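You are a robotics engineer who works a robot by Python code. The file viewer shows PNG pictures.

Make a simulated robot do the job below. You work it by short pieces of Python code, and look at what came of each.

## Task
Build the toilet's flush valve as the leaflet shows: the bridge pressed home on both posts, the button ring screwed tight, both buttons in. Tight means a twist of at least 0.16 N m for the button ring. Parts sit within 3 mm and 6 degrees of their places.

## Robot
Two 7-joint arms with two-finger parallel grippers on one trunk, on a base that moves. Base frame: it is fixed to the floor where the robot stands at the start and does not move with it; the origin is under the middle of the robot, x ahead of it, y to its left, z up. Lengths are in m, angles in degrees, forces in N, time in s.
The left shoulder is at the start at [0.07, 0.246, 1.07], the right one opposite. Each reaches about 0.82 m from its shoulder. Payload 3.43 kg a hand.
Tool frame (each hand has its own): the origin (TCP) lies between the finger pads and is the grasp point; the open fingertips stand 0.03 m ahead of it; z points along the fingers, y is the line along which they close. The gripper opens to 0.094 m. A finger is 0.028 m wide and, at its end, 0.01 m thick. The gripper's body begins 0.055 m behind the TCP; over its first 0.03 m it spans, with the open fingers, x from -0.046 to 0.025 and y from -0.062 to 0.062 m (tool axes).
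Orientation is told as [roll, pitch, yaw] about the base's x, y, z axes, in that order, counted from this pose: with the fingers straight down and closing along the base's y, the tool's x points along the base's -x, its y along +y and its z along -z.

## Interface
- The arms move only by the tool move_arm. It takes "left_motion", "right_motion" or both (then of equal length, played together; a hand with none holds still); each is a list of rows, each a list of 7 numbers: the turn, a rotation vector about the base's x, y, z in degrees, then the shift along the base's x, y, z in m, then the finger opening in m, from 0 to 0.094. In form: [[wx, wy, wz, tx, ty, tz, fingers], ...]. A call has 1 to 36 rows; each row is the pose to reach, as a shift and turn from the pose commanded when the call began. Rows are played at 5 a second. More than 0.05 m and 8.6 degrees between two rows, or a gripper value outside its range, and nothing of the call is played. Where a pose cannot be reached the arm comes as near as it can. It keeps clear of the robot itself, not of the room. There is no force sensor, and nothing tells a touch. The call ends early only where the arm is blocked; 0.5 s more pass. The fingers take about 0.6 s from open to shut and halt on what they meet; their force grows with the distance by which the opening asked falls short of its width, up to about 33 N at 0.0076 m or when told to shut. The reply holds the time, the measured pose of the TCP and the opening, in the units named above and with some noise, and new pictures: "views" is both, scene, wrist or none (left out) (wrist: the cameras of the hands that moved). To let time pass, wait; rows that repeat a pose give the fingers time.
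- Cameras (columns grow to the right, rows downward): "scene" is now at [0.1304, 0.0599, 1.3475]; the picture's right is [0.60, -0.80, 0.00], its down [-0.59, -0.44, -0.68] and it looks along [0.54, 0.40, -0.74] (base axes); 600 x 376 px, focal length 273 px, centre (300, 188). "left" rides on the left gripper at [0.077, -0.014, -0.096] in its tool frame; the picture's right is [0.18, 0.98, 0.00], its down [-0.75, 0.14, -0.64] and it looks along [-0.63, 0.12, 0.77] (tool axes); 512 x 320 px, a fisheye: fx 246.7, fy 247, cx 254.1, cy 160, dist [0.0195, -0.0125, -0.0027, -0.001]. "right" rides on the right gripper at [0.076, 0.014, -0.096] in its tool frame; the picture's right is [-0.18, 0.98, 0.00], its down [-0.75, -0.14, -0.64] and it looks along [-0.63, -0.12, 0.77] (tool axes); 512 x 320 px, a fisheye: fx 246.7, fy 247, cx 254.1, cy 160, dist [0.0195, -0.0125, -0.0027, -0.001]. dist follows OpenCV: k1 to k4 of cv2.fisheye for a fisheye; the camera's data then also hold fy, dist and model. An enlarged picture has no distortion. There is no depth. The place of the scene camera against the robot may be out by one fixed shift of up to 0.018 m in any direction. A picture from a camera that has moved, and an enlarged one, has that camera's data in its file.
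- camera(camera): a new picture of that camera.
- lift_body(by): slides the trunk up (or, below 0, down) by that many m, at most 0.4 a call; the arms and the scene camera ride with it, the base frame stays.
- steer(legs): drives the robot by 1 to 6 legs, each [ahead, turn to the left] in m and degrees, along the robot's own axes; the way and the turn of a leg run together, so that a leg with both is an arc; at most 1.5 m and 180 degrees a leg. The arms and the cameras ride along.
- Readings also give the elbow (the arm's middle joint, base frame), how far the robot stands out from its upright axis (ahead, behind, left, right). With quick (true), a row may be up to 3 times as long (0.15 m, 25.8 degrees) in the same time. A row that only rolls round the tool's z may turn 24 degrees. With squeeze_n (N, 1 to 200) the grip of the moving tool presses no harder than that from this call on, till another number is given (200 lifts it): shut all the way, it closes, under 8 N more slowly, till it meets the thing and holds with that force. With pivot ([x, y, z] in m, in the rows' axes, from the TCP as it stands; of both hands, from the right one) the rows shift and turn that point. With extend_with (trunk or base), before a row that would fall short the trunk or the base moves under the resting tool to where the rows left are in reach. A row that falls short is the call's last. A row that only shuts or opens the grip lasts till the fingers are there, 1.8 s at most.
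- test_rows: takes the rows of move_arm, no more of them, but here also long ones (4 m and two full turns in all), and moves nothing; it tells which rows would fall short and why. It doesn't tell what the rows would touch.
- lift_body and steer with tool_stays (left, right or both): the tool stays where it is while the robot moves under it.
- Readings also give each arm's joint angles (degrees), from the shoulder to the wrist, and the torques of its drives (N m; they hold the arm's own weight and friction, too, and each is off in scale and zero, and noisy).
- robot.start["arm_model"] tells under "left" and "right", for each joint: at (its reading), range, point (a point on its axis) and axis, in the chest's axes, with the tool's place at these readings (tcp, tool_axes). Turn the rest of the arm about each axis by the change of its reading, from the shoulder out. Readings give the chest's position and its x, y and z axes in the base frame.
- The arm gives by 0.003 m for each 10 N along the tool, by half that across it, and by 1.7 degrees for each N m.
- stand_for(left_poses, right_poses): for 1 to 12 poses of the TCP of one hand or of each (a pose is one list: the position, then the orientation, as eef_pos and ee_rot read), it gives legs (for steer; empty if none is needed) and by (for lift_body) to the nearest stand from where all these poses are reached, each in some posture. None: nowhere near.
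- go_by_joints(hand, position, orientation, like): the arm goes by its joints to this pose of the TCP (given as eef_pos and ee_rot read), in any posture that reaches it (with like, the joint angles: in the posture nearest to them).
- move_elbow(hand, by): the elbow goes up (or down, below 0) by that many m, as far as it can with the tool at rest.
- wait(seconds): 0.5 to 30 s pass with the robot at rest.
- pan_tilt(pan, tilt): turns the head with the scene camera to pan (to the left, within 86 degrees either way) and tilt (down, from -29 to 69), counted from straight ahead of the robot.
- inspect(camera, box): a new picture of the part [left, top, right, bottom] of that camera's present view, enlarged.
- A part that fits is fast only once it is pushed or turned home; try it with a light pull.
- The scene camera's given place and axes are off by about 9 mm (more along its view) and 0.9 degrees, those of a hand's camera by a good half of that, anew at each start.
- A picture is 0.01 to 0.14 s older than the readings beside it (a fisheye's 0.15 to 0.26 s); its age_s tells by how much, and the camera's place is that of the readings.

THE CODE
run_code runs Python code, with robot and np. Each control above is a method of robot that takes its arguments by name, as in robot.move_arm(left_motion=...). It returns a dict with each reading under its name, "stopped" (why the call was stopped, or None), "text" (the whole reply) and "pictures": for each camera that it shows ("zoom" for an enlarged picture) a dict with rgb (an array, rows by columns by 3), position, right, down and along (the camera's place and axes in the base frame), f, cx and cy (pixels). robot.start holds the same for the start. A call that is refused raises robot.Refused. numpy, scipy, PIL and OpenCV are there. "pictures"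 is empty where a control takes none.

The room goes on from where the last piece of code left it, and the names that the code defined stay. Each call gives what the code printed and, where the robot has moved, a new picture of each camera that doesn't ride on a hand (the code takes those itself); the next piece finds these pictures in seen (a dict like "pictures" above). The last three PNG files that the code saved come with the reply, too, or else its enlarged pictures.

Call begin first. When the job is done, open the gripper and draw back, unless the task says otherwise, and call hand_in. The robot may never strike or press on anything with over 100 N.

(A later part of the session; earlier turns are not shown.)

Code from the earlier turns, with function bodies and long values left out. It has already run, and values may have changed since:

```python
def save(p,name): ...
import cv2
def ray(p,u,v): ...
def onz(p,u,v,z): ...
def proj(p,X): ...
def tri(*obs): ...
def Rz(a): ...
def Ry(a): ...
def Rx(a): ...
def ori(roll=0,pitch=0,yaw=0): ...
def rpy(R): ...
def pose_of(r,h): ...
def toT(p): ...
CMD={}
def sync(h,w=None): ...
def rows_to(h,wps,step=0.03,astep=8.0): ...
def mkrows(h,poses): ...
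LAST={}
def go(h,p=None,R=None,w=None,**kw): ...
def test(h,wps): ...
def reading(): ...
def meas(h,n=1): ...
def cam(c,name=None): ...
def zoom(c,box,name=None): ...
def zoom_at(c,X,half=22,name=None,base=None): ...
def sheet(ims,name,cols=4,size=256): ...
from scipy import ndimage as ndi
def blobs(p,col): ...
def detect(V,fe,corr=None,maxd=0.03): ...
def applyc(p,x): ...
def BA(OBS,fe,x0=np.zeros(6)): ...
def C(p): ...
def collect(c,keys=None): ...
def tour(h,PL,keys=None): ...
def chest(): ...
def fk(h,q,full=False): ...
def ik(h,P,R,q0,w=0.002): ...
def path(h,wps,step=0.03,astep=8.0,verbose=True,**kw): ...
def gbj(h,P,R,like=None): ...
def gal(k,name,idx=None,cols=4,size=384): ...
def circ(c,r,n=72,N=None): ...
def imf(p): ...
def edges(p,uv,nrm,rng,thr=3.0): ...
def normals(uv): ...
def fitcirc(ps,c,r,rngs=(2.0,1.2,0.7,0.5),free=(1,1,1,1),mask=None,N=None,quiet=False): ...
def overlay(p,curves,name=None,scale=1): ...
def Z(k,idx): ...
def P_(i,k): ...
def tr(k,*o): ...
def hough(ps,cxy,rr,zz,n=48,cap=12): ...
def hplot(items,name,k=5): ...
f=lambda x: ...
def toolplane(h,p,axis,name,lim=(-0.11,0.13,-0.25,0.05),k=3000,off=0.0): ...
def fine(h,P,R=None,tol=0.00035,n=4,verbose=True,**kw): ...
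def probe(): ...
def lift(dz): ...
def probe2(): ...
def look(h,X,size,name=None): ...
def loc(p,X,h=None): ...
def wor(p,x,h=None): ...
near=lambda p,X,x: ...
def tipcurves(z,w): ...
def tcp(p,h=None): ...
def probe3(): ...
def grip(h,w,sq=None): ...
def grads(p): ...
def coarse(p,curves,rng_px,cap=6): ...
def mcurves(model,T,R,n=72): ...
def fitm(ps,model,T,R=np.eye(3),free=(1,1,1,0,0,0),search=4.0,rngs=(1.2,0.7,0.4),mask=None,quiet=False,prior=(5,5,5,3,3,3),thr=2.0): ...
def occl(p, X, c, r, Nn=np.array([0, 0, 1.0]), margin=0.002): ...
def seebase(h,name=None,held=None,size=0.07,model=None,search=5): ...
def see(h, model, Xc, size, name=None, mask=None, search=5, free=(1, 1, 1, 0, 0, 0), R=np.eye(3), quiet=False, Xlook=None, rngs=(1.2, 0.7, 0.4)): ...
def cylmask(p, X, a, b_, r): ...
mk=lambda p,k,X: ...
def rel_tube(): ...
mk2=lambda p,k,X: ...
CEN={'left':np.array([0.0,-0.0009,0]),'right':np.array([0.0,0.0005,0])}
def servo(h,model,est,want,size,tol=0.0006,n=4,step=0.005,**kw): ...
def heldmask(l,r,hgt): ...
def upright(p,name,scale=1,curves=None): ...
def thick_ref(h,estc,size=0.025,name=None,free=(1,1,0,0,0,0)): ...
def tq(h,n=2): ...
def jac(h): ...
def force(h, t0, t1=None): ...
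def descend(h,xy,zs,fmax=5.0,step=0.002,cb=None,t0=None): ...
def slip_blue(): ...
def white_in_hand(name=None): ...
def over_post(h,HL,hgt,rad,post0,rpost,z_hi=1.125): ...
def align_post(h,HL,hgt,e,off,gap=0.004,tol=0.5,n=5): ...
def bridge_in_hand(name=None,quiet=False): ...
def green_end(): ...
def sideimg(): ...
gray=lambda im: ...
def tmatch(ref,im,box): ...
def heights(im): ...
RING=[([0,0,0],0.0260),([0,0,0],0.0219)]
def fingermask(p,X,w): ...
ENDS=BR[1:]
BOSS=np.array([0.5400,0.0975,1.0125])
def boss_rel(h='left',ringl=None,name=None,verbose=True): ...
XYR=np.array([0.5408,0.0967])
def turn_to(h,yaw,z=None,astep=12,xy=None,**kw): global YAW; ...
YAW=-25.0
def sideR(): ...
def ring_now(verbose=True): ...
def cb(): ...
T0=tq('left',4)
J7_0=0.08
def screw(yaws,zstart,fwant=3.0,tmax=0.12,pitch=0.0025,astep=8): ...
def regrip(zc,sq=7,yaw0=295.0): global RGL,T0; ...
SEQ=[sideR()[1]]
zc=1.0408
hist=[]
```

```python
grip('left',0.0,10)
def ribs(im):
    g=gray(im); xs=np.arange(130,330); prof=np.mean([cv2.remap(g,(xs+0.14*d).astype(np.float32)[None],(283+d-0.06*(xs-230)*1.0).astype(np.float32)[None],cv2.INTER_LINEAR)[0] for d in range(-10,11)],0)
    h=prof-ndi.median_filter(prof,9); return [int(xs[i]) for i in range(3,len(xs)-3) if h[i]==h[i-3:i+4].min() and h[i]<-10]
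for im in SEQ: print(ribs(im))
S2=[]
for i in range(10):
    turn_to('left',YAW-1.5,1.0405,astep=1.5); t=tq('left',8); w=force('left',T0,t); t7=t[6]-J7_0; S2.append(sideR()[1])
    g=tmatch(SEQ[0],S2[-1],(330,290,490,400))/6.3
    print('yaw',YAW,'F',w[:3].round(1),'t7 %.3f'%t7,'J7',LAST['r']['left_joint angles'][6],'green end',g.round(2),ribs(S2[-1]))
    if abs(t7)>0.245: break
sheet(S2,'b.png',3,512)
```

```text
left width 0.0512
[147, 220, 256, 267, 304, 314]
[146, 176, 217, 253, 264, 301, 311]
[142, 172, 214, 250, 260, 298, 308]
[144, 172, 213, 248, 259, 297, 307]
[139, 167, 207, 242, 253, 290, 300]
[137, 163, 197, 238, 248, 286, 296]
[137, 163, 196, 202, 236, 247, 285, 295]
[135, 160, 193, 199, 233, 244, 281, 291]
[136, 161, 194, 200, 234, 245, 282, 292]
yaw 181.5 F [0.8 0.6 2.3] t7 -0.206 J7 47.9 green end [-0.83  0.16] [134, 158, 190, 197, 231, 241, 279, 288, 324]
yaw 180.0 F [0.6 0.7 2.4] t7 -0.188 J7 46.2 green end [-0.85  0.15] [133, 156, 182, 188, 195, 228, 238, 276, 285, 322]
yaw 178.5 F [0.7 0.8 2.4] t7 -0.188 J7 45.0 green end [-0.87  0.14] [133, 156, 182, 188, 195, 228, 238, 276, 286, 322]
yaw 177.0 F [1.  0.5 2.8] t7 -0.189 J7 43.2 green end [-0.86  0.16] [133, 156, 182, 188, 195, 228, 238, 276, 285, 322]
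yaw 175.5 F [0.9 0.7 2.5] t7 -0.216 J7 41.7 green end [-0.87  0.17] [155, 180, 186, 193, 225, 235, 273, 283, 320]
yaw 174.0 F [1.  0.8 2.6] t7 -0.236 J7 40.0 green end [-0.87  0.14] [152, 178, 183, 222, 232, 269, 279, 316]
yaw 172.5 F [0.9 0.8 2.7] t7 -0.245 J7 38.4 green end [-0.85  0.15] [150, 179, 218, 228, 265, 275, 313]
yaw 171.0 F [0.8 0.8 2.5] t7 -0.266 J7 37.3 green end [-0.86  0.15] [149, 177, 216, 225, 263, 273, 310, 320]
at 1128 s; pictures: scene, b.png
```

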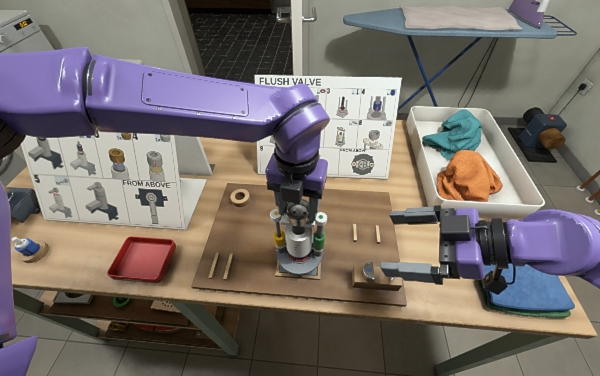

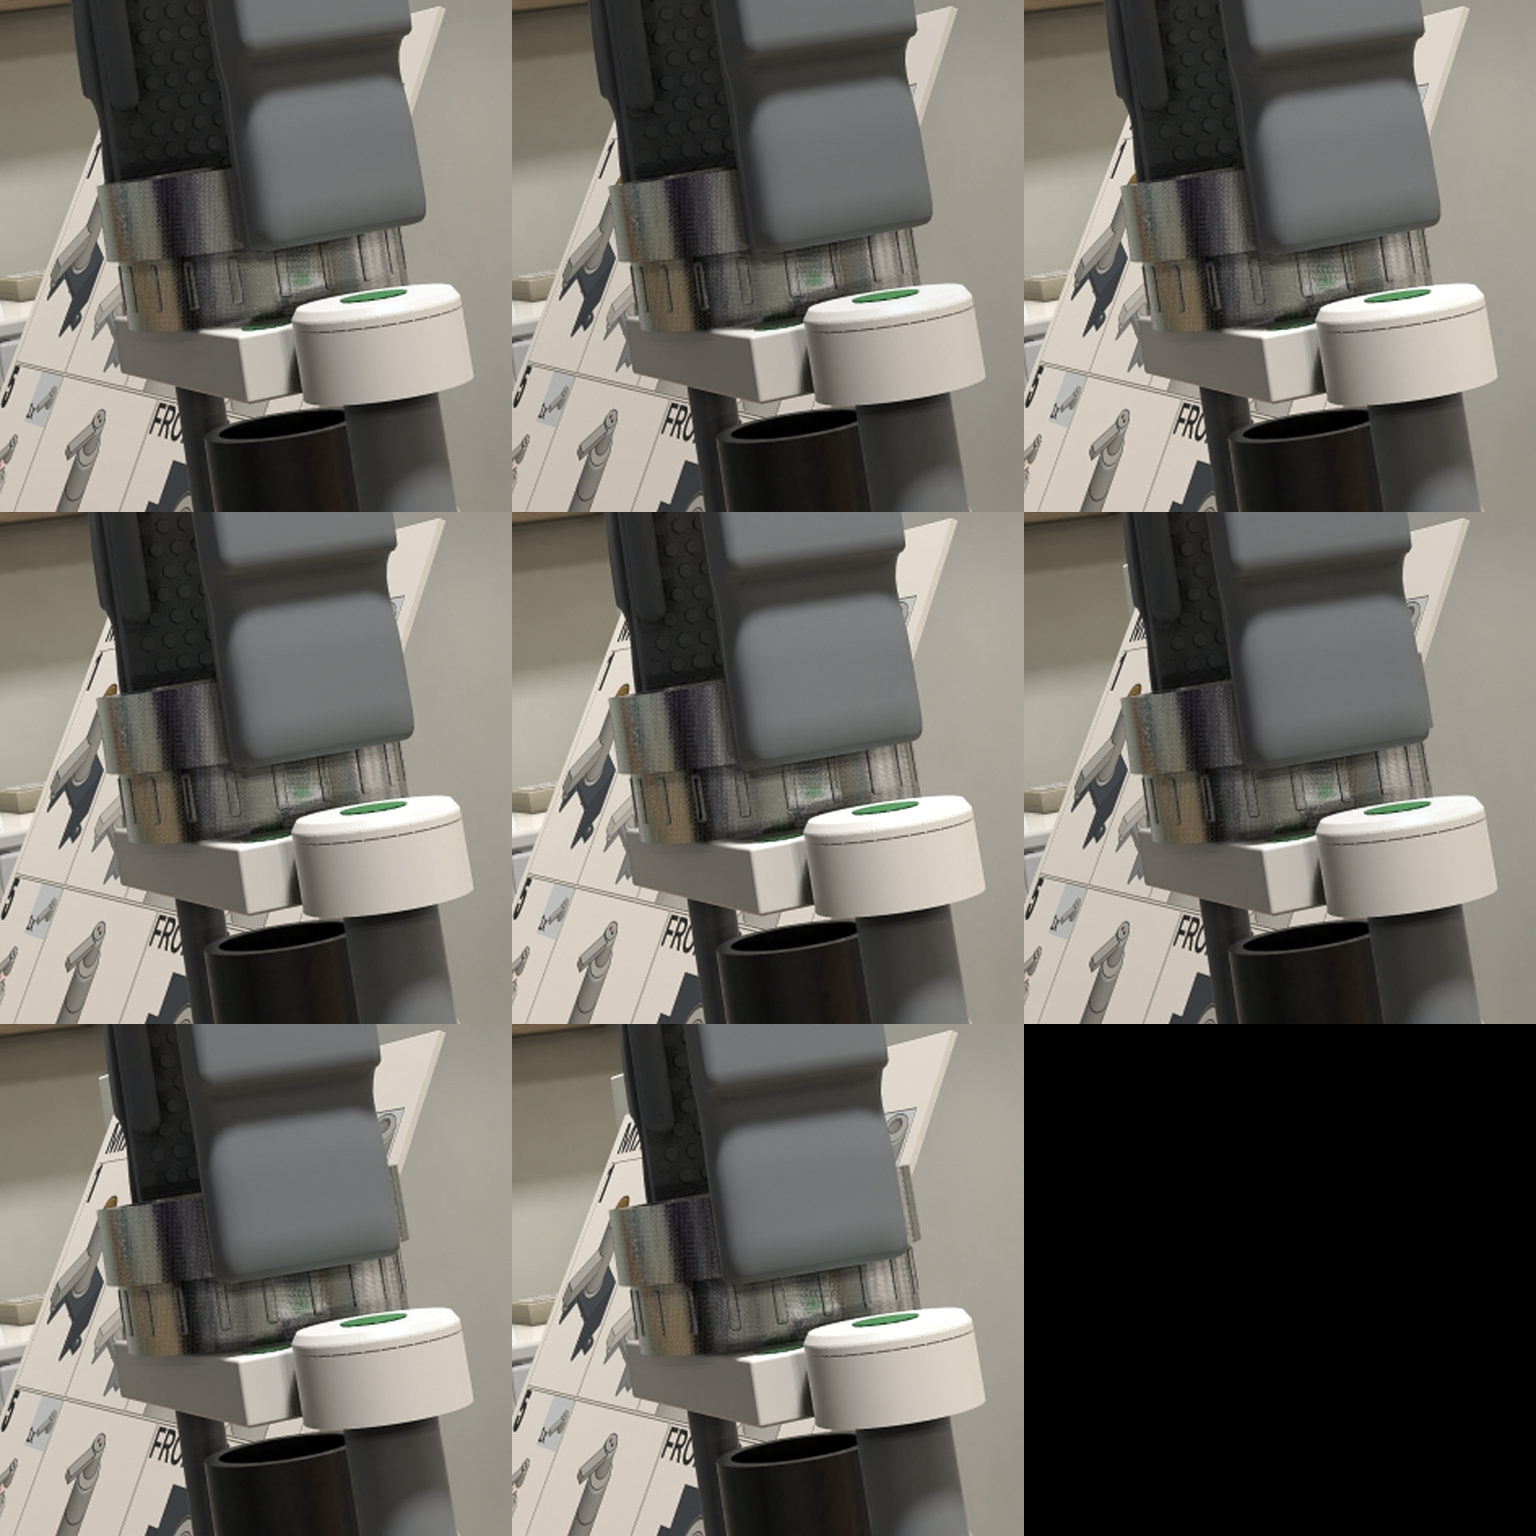

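```python
print('hold',(tq('left',8)[6]-J7_0).round(3))
grip('left',0.066); print('free',(tq('left',8)[6]-J7_0).round(3))
go('left',[XYR[0],XYR[1],1.10],step=0.008,verbose=False)
z,T,l,est=see('left',ENDS+[([0,0,0.012],0.026),([0,0,0.012],0.0219)],BOSS,0.07,R=Rz(-90),free=(1,1,1,0,0,1))
Tr,_=fitm(z,RING,T+[0,0,0.012]); print('ring top - boss top',(Tr-T)*1000)
overlay(z,mcurves(ENDS,T,Rz(-90.5))+mcurves(RING,Tr,np.eye(3)),'a.png',2)
LOBS3=Rz(14)@Rx(-58)@ori(0,0,270)
path('left',[([0.52,0.16,1.12],ori(0,0,270),0.094),([0.475,0.26,1.10],LOBS3,None)],step=0.02,astep=7)
RBT=ori(0,0,-180)
path('right',[([0.48,-0.09,1.08],ori(0,0,-270),0.045),([0.498,-0.085,1.05],RBT,None),([0.498,-0.085,0.97],RBT,None)],step=0.02,astep=7)
reading(); z=look('right',[0.498,-0.087,0.87],0.05); overlay(z,[],'b.png',2)
zl=look('left',[0.5405,0.096,1.01],0.06); upright(zl,'c.png',2)
```

```text
hold -0.252
left width 0.0656
free -0.007
fit d [ 1.02  1.02  1.54  0.    0.   -0.57] n [72, 72, 66, 65, 69, 72] med 0.094
cmd [0.5408 0.0967 1.1   ] loc [-0.06 -1.84 85.96] est [0.541  0.0985 1.014 ] tq [14.51, 1.61, 6.94, -4.55, 0.03, 0.03, 0.09]
fit d [-0.24 -0.   -0.26  0.    0.    0.  ] n [70, 70] med 0.100
ring top - boss top [-0.2357 -0.0009 11.7411]
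left at [0.476  0.2599 1.0996] rpy [  0.1 -58.  -75.7] w 0.0918 err mm [ 1.  -0.1 -0.4] J [131.8, 103.4, 53.7, 135.8, 110.0, 66.6, 112.0]
right at [ 0.4969 -0.0855  0.9702] rpy [  0.3  -0.2 180. ] w 0.0445 err mm [-1.1 -0.5  0.2] J [121.3, 40.2, 53.0, 123.1, 81.0, 77.0, 50.4]
at 1152 s; pictures: scene, a.png, b.png, c.png
```

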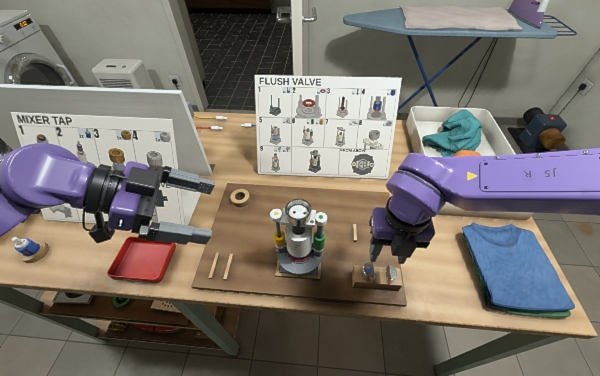

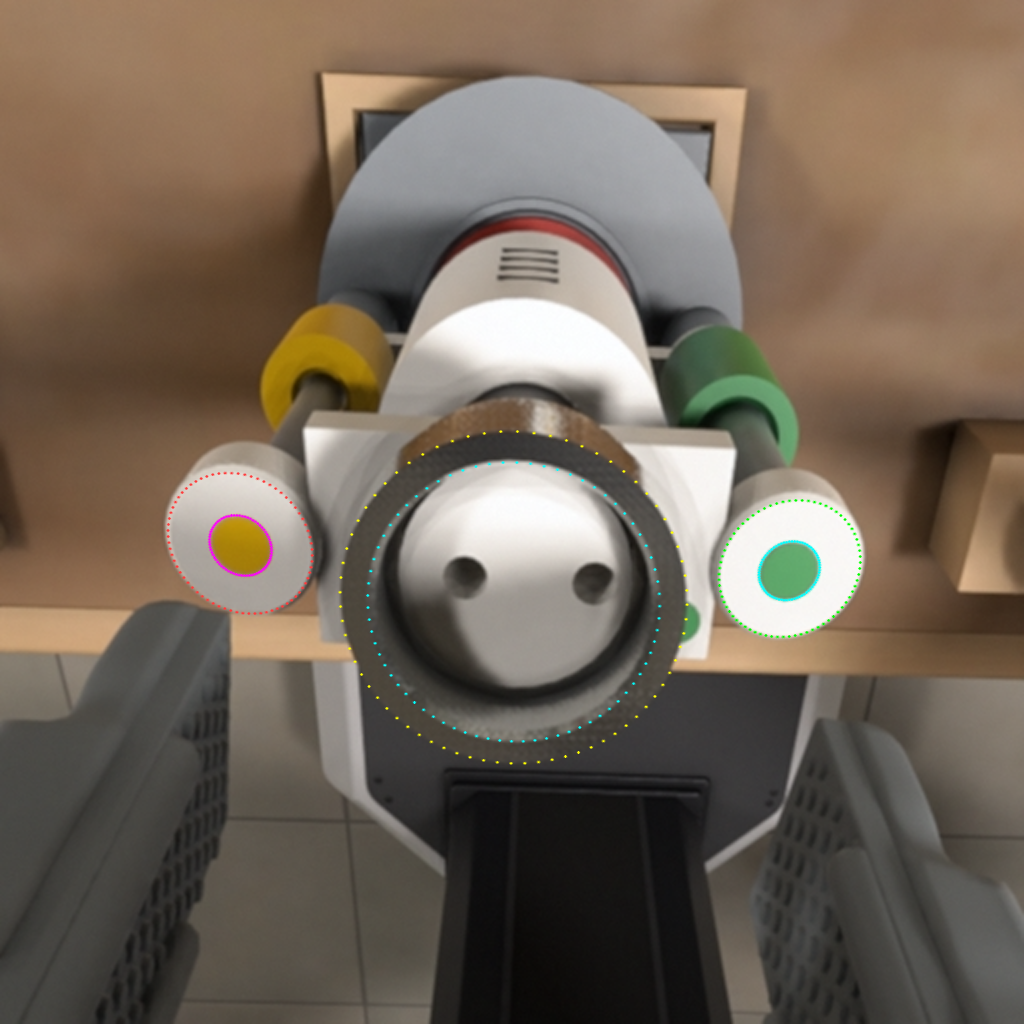

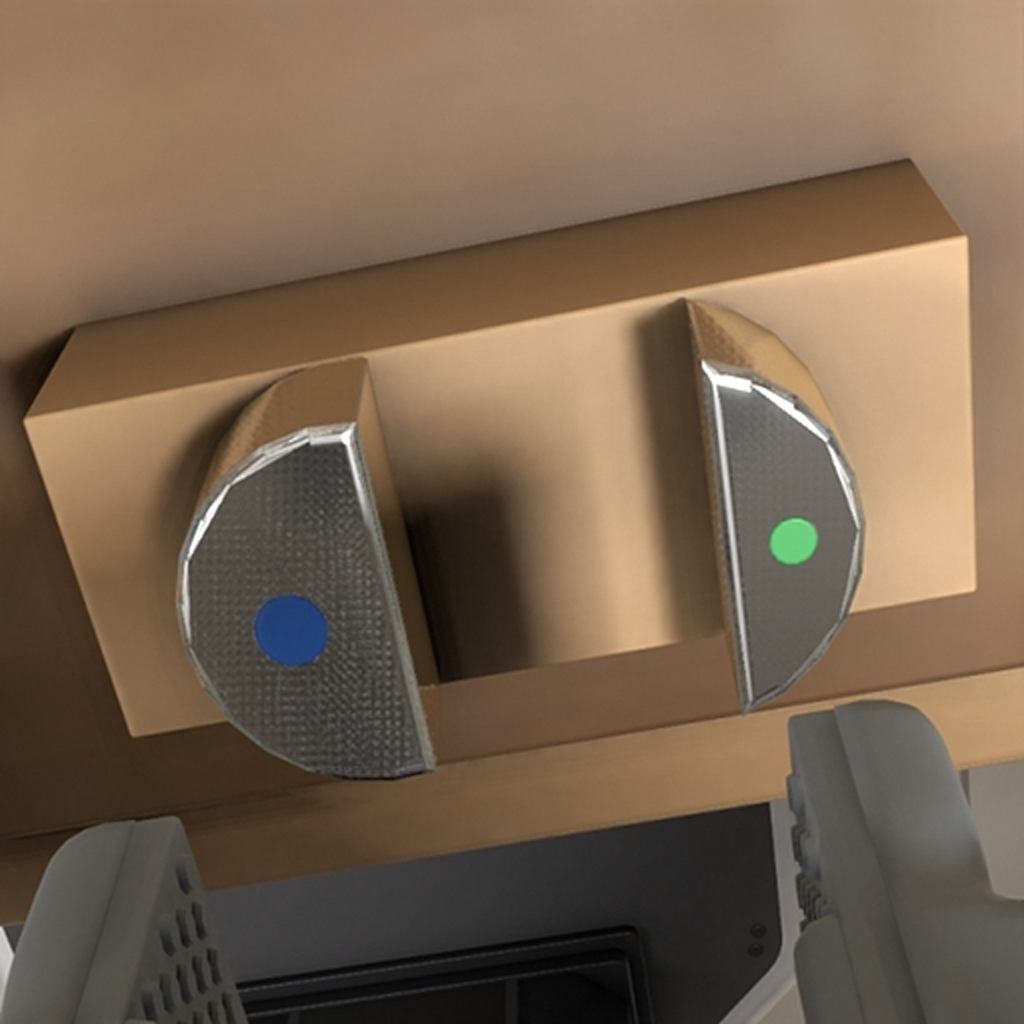

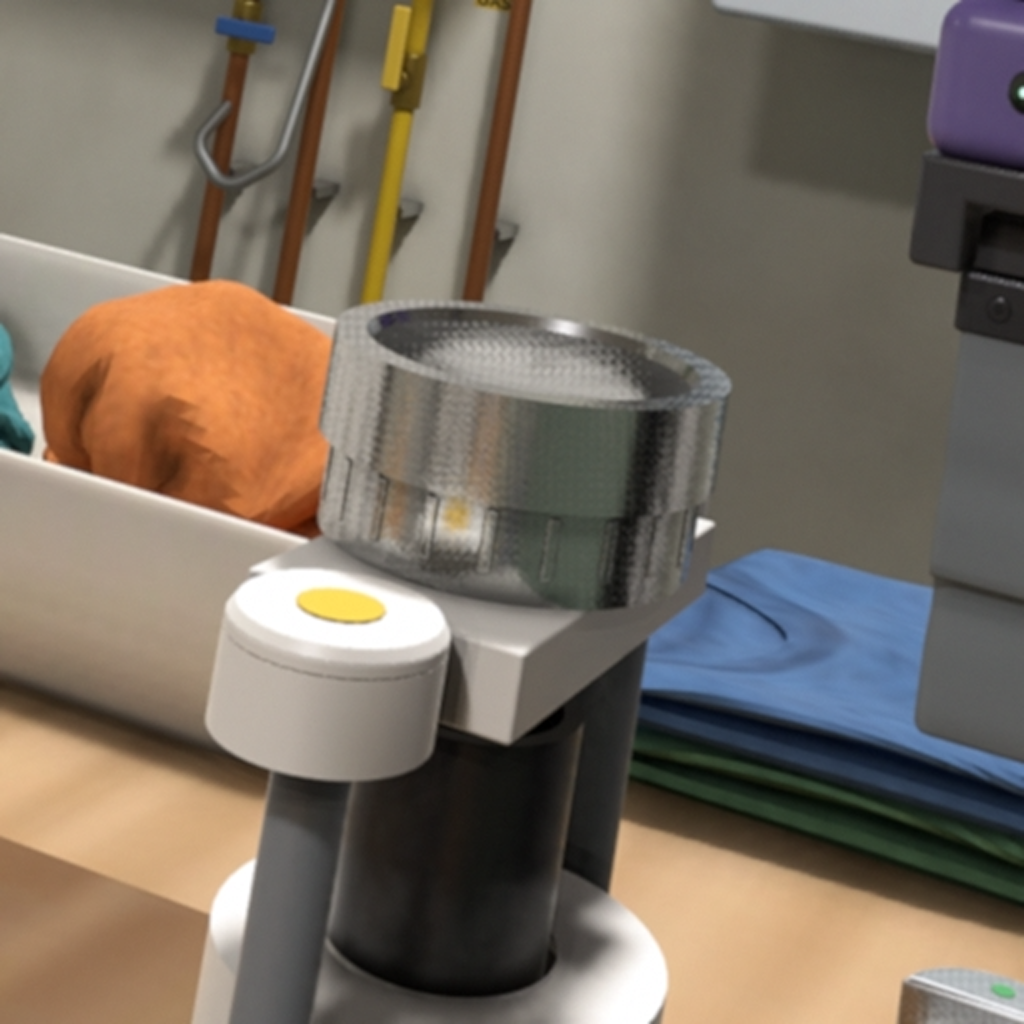

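```python
zt=0.8777
Xb=fitcirc([z],onz(z,291/2,630/2,zt),0.0037,free=(1,1,0,1),rngs=(0.5,0.3)); Xg=fitcirc([z],onz(z,793/2,541/2,zt),0.0025,free=(1,1,0,1),rngs=(0.5,0.3))
for n,D,pts in (('blue',Xb,[(356,422),(436,768),(177,600),(305,424),(205,690),(320,773)]),('green',Xg,[(702,360),(745,713),(866,530),(835,435),(825,650)])):
    Q=np.array([onz(z,u/2,v/2,zt-0.001) for u,v in pts]); print(n,((Q-D[:3])*1000).round(1).tolist(),'flat dir %.1f'%np.degrees(np.arctan2(*(Q[0]-Q[1])[[1,0]])))
for top,bot in (((356,422),(366,358)),((702,360),(685,297))):
    A=onz(z,top[0]/2,top[1]/2,zt-0.001)
    zz=np.arange(0.84,0.877,0.0002); d=[np.linalg.norm(proj(z,[A[0],A[1],q])[0]-np.array(bot)/2) for q in zz]; print('head height',(zt-zz[np.argmin(d)])*1000,min(d))
zs=C(zoom('scene',[330,150,390,185],'a.png'))
zs=C(zoom('scene',[255,145,320,180],'b.png'))
```

```text
c [ 0.4979 -0.0634  0.8777] dia mm 7.74 n 72 med 0.02
c [ 0.4981 -0.1162  0.8777] dia mm 4.72 n 72 med 0.02
blue [[19.3, -11.6, -1.0], [-19.1, -11.7, -1.0], [4.9, 11.0, -1.0], [20.0, -6.6, -1.0], [-5.5, 11.0, -1.0], [-17.4, 1.2, -1.0]] flat dir 0.2
green [[18.9, 7.1, -1.0], [-18.8, 6.6, -1.0], [-0.7, -7.6, -1.0], [9.5, -5.1, -1.0], [-13.0, -2.5, -1.0]] flat dir 0.7
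head height 21.100000000001895 0.6495304427532681
head height 22.300000000001763 0.24544659757758208
at 1152 s; pictures: a.png, b.png
```

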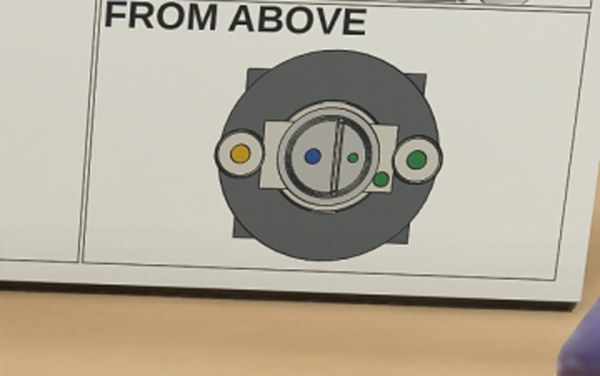

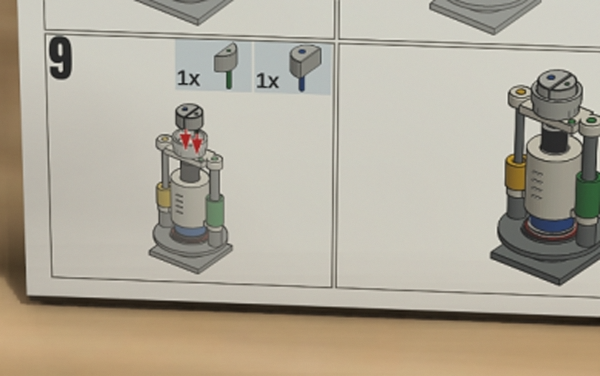

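```python
DB=[([0,0,0],0.00387)]; DG=[([0,0,0],0.00236)]
estB=CMD['right'][0]+CMD['right'][1]@loc(z,Xb[:3]); estG=CMD['right'][0]+CMD['right'][1]@loc(z,Xg[:3]); print(estB,estG)
go('right',[estB[0],estB[1],0.94],ori(0,0,-179.7),0.036,step=0.008,verbose=False)
z,T,l,est=see('right',DB,estB,0.03,free=(1,1,0,0,0,0),rngs=(0.7,0.4)); fitcirc([z],T,0.00387,free=(1,1,0,1),rngs=(0.5,0.3))
go('right',[est[0],est[1],0.917],step=0.006,verbose=False)
z,T,l,est=see('right',DB,est,0.03,free=(1,1,0,0,0,0),rngs=(0.7,0.4)); fitcirc([z],T,0.00387,free=(1,1,0,1),rngs=(0.5,0.3))
z,T,l,est=servo('right',DB,est,CEN['right']+[0,0,0.0213],0.03,free=(1,1,0,0,0,0),rngs=(0.7,0.4)); fitcirc([z],T,0.00387,free=(1,1,0,1),rngs=(0.5,0.3))
overlay(z,mcurves(DB,T,np.eye(3)),'a.png',2)
zs=C(zoom('scene',[345,245,410,295],'b.png'))
```

```text
[ 0.4972 -0.0619  0.8784] [ 0.4973 -0.1148  0.8781]
fit d [-0.58 -0.78  0.    0.    0.    0.  ] n [72] med 0.014
cmd [ 0.4972 -0.0619  0.94  ] loc [-0.58  0.78 61.61] est [ 0.4966 -0.0627  0.8784] tq [14.4, 0.76, 6.41, -1.04, -0.1, -0.06, -0.05]
c [ 0.4975 -0.0619  0.877 ] dia mm 7.76 n 72 med 0.01
fit d [-0.41 -0.4   0.    0.    0.    0.  ] n [72] med 0.022
cmd [ 0.4966 -0.0627  0.917 ] loc [-0.41  0.4  38.6 ] est [ 0.4962 -0.0631  0.8784] tq [15.21, 1.02, 6.82, -0.68, -0.04, -0.04, -0.06]
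c [ 0.4966 -0.0614  0.8777] dia mm 7.77 n 72 med 0.02
cmd [ 0.4962 -0.0626  0.8997] loc [ 0.3   0.14 21.3 ] est [ 0.4965 -0.0628  0.8784] tq [14.23, 0.75, 6.35, -0.61, -0.04, -0.09, -0.06]
c [ 0.4977 -0.0612  0.8783] dia mm 7.73 n 72 med 0.02
at 1158 s; pictures: scene, a.png, b.png
```

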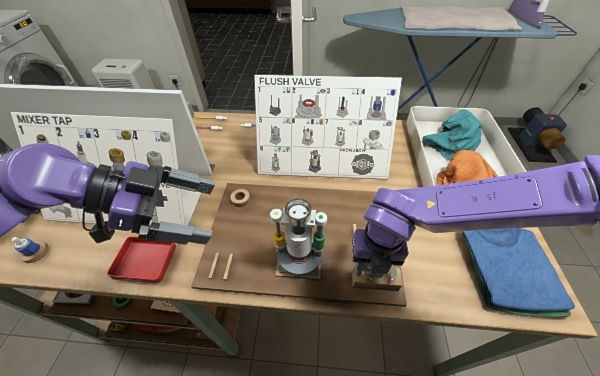

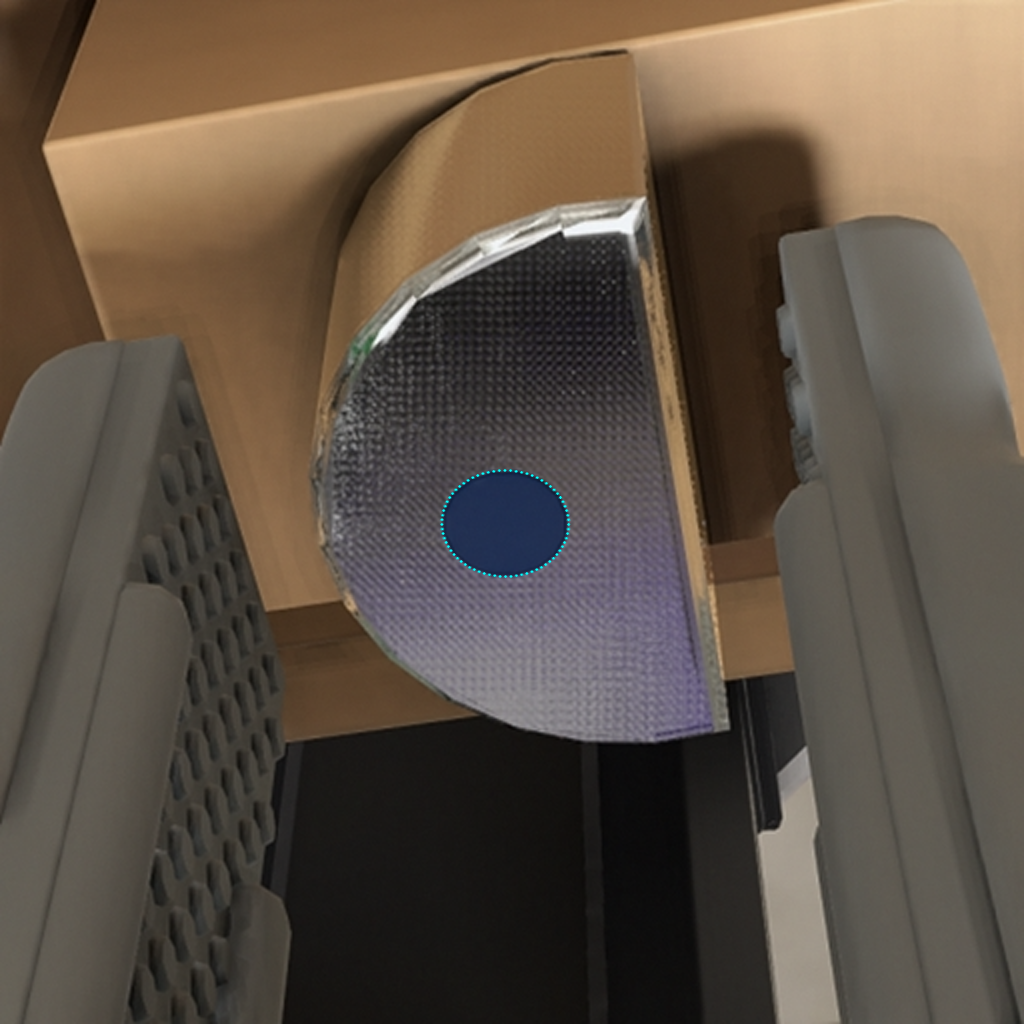

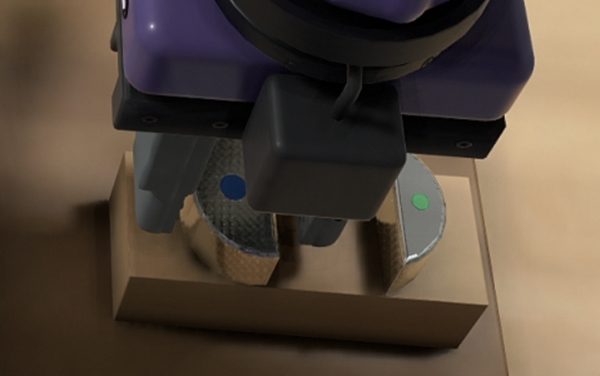

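```python
print(CMD['right'][0], CMD['right'][2])
p=cam('right','a.png')
print(estB, estG)
```

```text
[ 0.4962 -0.0626  0.8997] 0.036
[ 0.4972 -0.0619  0.8784] [ 0.4973 -0.1148  0.8781]
at 1158 s; pictures: a.png
```

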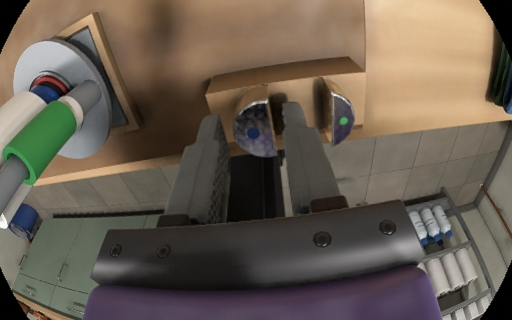

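```python
z,T,l,e=see('right',DB,estB,0.04,'a.png',free=(1,1,0,0,0,0),rngs=(0.7,0.4))
if np.abs(l[:2]-np.array([0,0.0005])).max()<0.0015:
    grip('right',0.030); grip('right',0.0,18)
    z,T,l,e=see('right',DB,estB,0.04,'b.png',free=(1,1,0,0,0,0),rngs=(0.7,0.4))
```

```text
fit d [-0.98 -0.78  0.    0.    0.    0.  ] n [72] med 0.025
cmd [ 0.4962 -0.0626  0.8997] loc [ 0.01  0.09 21.31] est [ 0.4962 -0.0627  0.8784] tq [14.49, 0.98, 6.59, -0.6, -0.08, -0.09, -0.02]
right width 0.0295
right width 0.0231
fit d [-1.24 -1.35  0.    0.    0.    0.  ] n [72] med 0.022
cmd [ 0.4962 -0.0626  0.8997] loc [-0.24  0.66 21.31] est [ 0.4959 -0.0633  0.8784] tq [14.77, 1.54, 6.38, -0.37, -0.11, -0.05, -0.05]
at 1162 s; pictures: scene, a.png, b.png
```

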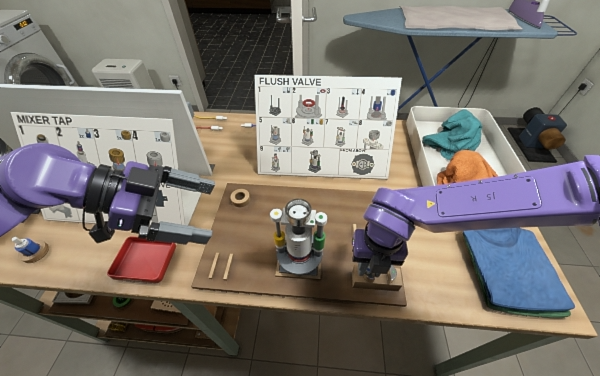

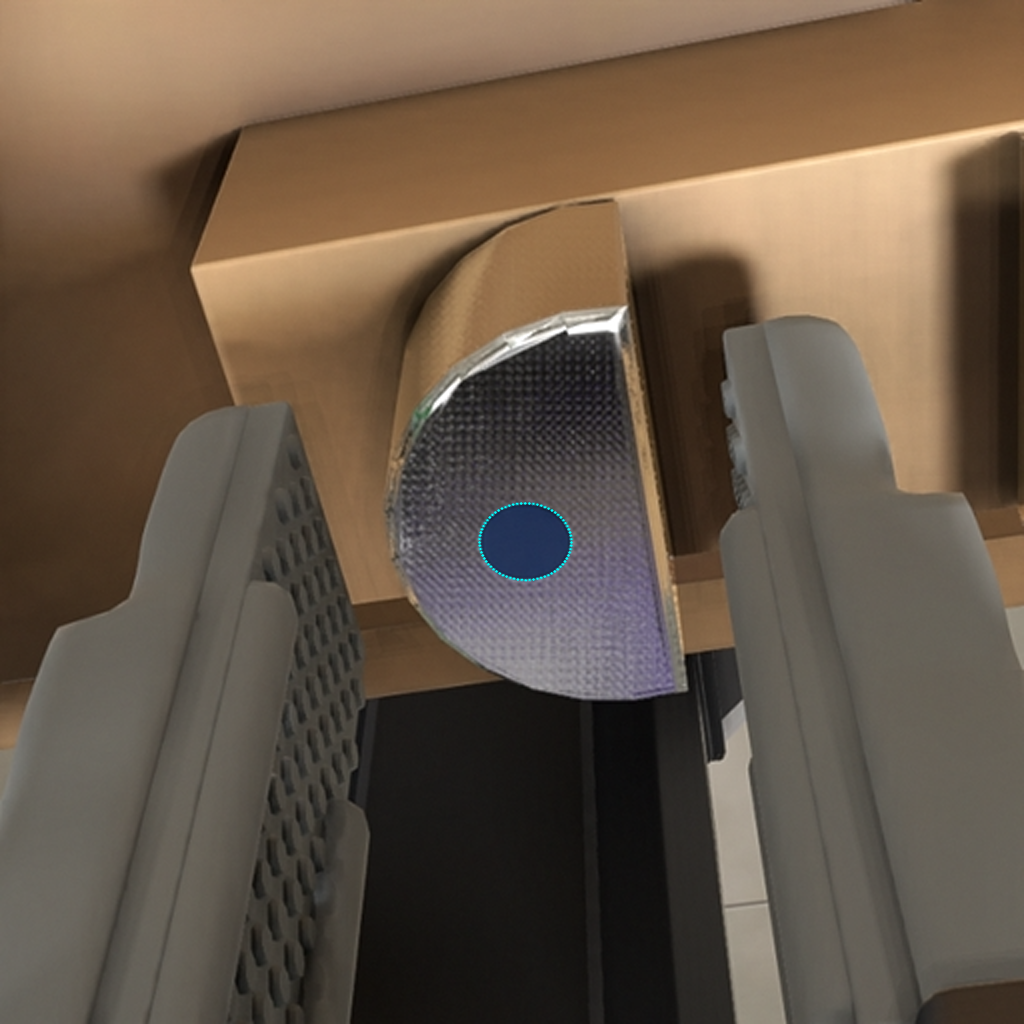

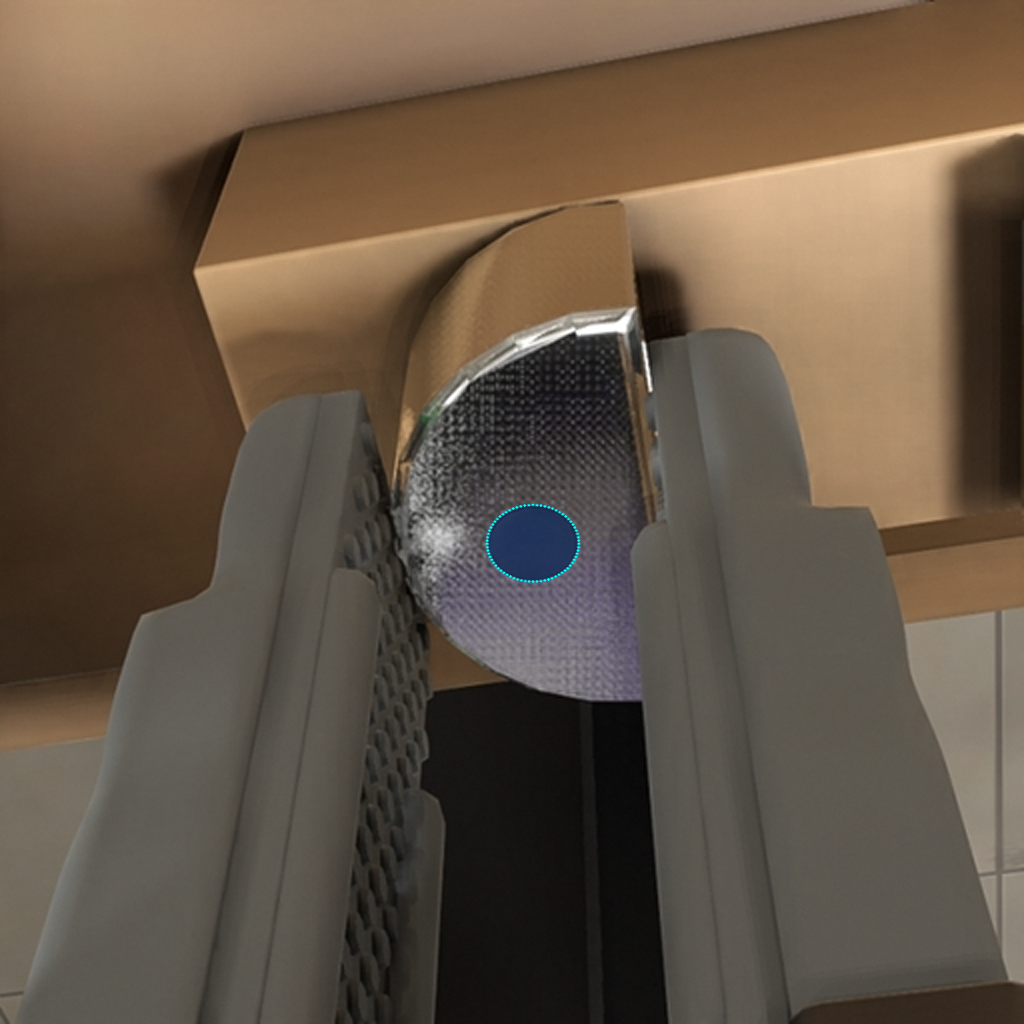

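```python
p0=CMD['right'][0].copy()
go('right',p0+[0,0,0.012],step=0.003,verbose=False)
p=cam('right','a.png')
def heldB(name=None,model=DB,l0=np.array([-0.00024,0.00066,0.0213]),size=0.04,free=(1,1,0,0,0,0)):
    reading(); c=CMD['right']
    return see('right',model,c[0]+c[1]@l0,size,name,free=free,rngs=(0.7,0.4))
z,T,l,e=heldB()
go('right',p0+[0,0,0.028],step=0.004,verbose=False)
p=cam('right','b.png')
z,T,l,e=heldB('c.png')
```

```text
fit d [-0.04 -0.05  0.    0.    0.    0.  ] n [72] med 0.020
cmd [ 0.4962 -0.0626  0.9117] loc [-0.28  0.71 21.3 ] est [ 0.4959 -0.0633  0.8904] tq [14.77, 1.11, 5.97, -1.04, -0.08, 0.12, -0.01]
fit d [-0.05 -0.05  0.    0.    0.    0.  ] n [72] med 0.020
cmd [ 0.4962 -0.0626  0.9277] loc [-0.29  0.71 21.3 ] est [ 0.4959 -0.0633  0.9064] tq [14.19, 0.6, 6.26, -0.8, -0.07, -0.04, -0.04]
at 1166 s; pictures: scene, a.png, b.png, c.png
```

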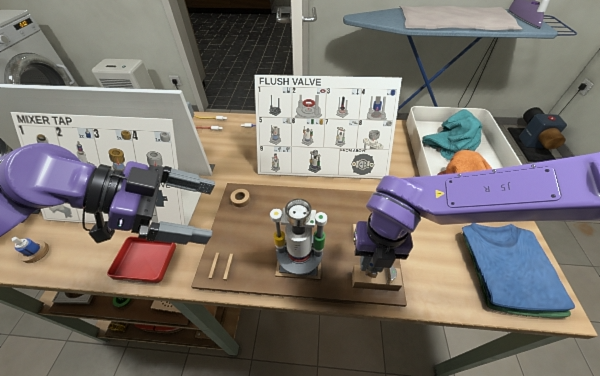

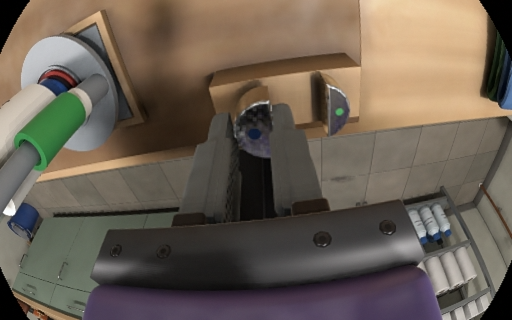

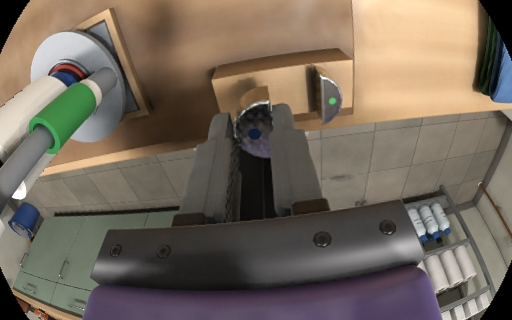

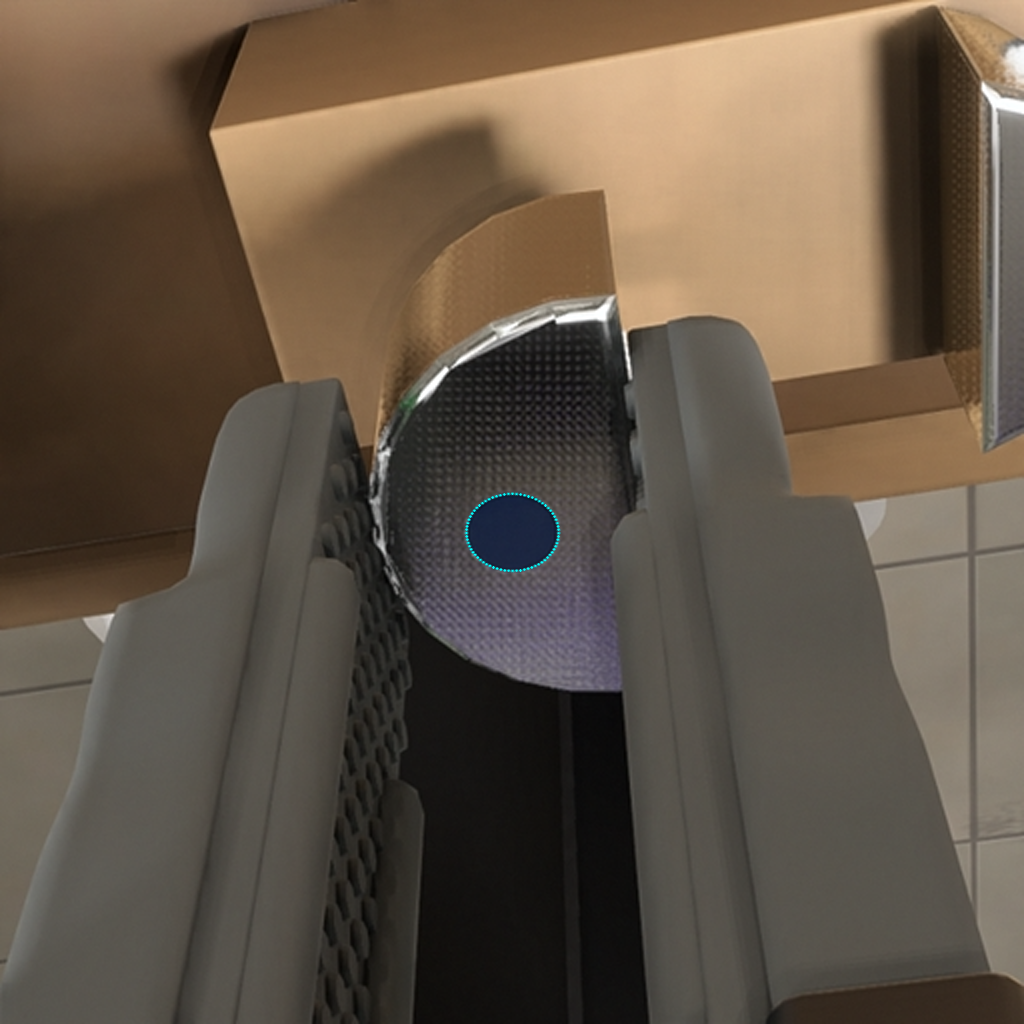

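```python
go('right',p0+[0,0,0.06],step=0.006,verbose=False)
go('right',[0.4962,-0.0626,1.12],step=0.025,verbose=False)
reading()
X=np.array([0.4962,-0.0626,1.12-0.04])
z=look('left',X,0.06); upright(z,'a.png')
z2=look('scene',X,0.06,'b.png')
p=cam('right','c.png')
```

```text
at 1170 s; pictures: scene, a.png, b.png, c.png
```

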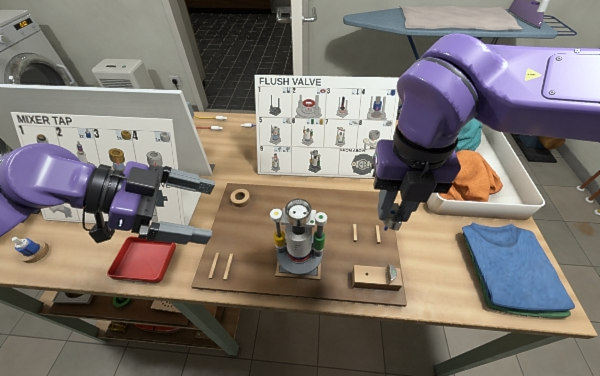

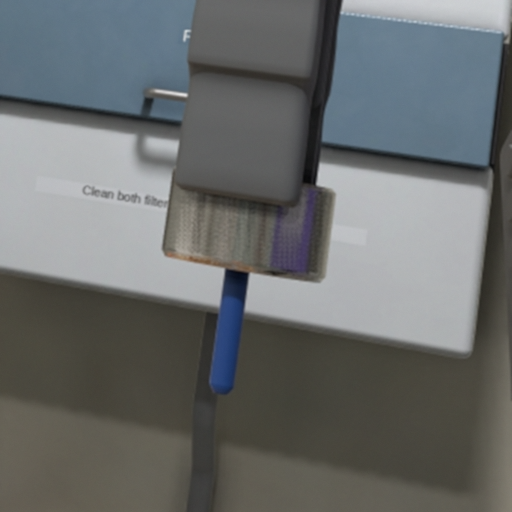

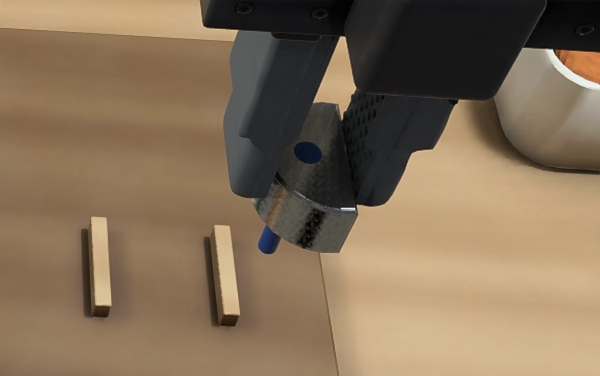

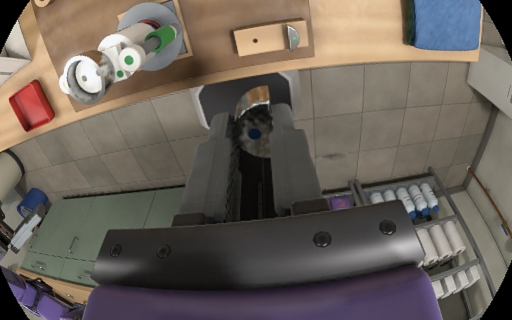

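```python
go('right',[0.5412,0.1067,1.12],ori(0,0,-180.4),step=0.02,verbose=True)
reading()
X=np.array([0.541,0.103,1.045])
zl=look('left',X,0.055); upright(zl,'a.png',2)
zs=look('scene',X,0.06,'b.png')
zr=look('right',np.array([0.541,0.1,1.04]),0.06,'c.png')
```

```text
right at [0.5404 0.1056 1.1198] rpy [  0.   -0.1 179.5] w 0.0231 err mm [-0.8 -1.1 -0.2] J [125.2, 5.9, 71.1, 86.2, 97.4, 96.2, 42.2]
at 1173 s; pictures: scene, a.png, b.png, c.png
```

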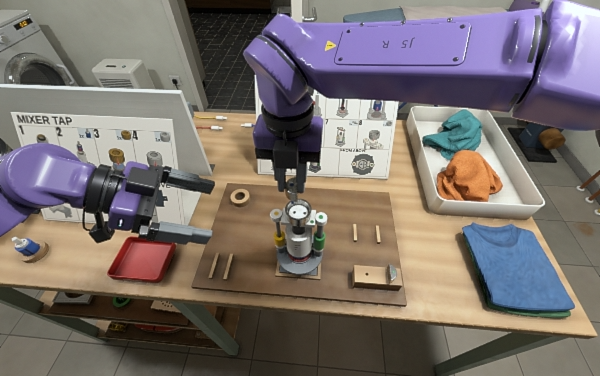

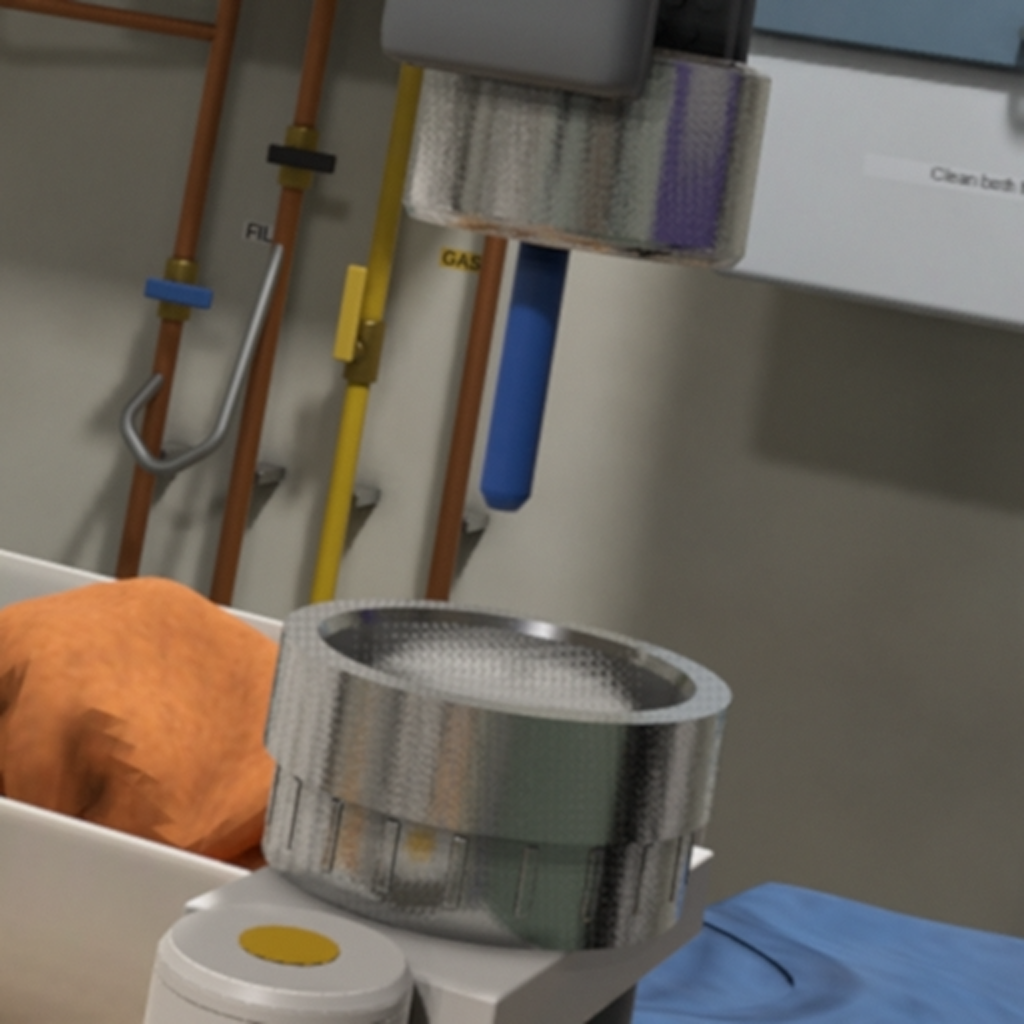

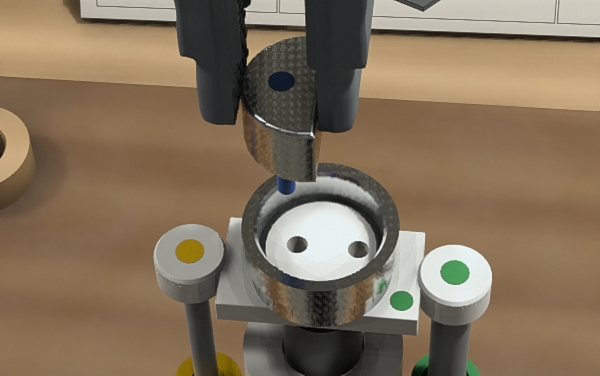

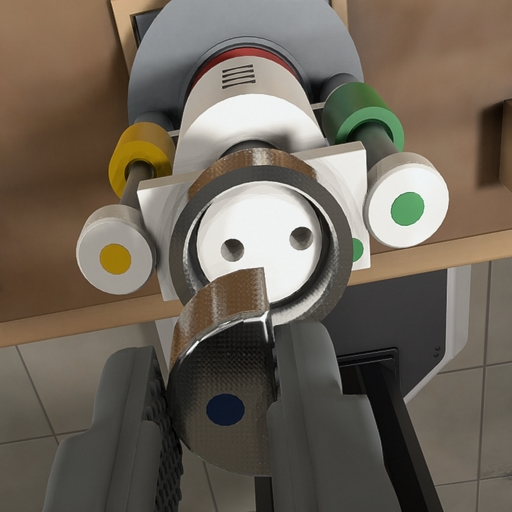

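```python
print(RING if not isinstance(RING,np.ndarray) else RING.shape)
z,T,l=boss_rel('right',name='a.png'); print(l*1000, CMD['right'][0]+CMD['right'][1]@l)
z,T,l,e=heldB()
```

```text
[([0, 0, 0], 0.026), ([0, 0, 0], 0.0219)]
[ -1.313   10.4193 107.5137] [0.5398 0.0963 1.0125]
fit d [-0.01 -0.02  0.    0.    0.    0.  ] n [72] med 0.018
cmd [0.5412 0.1067 1.12  ] loc [-0.25  0.68 21.3 ] est [0.5409 0.106  1.0987] tq [15.77, 5.03, 6.26, -4.13, -0.07, -0.01, -0.02]
at 1175 s; pictures: scene, a.png
```

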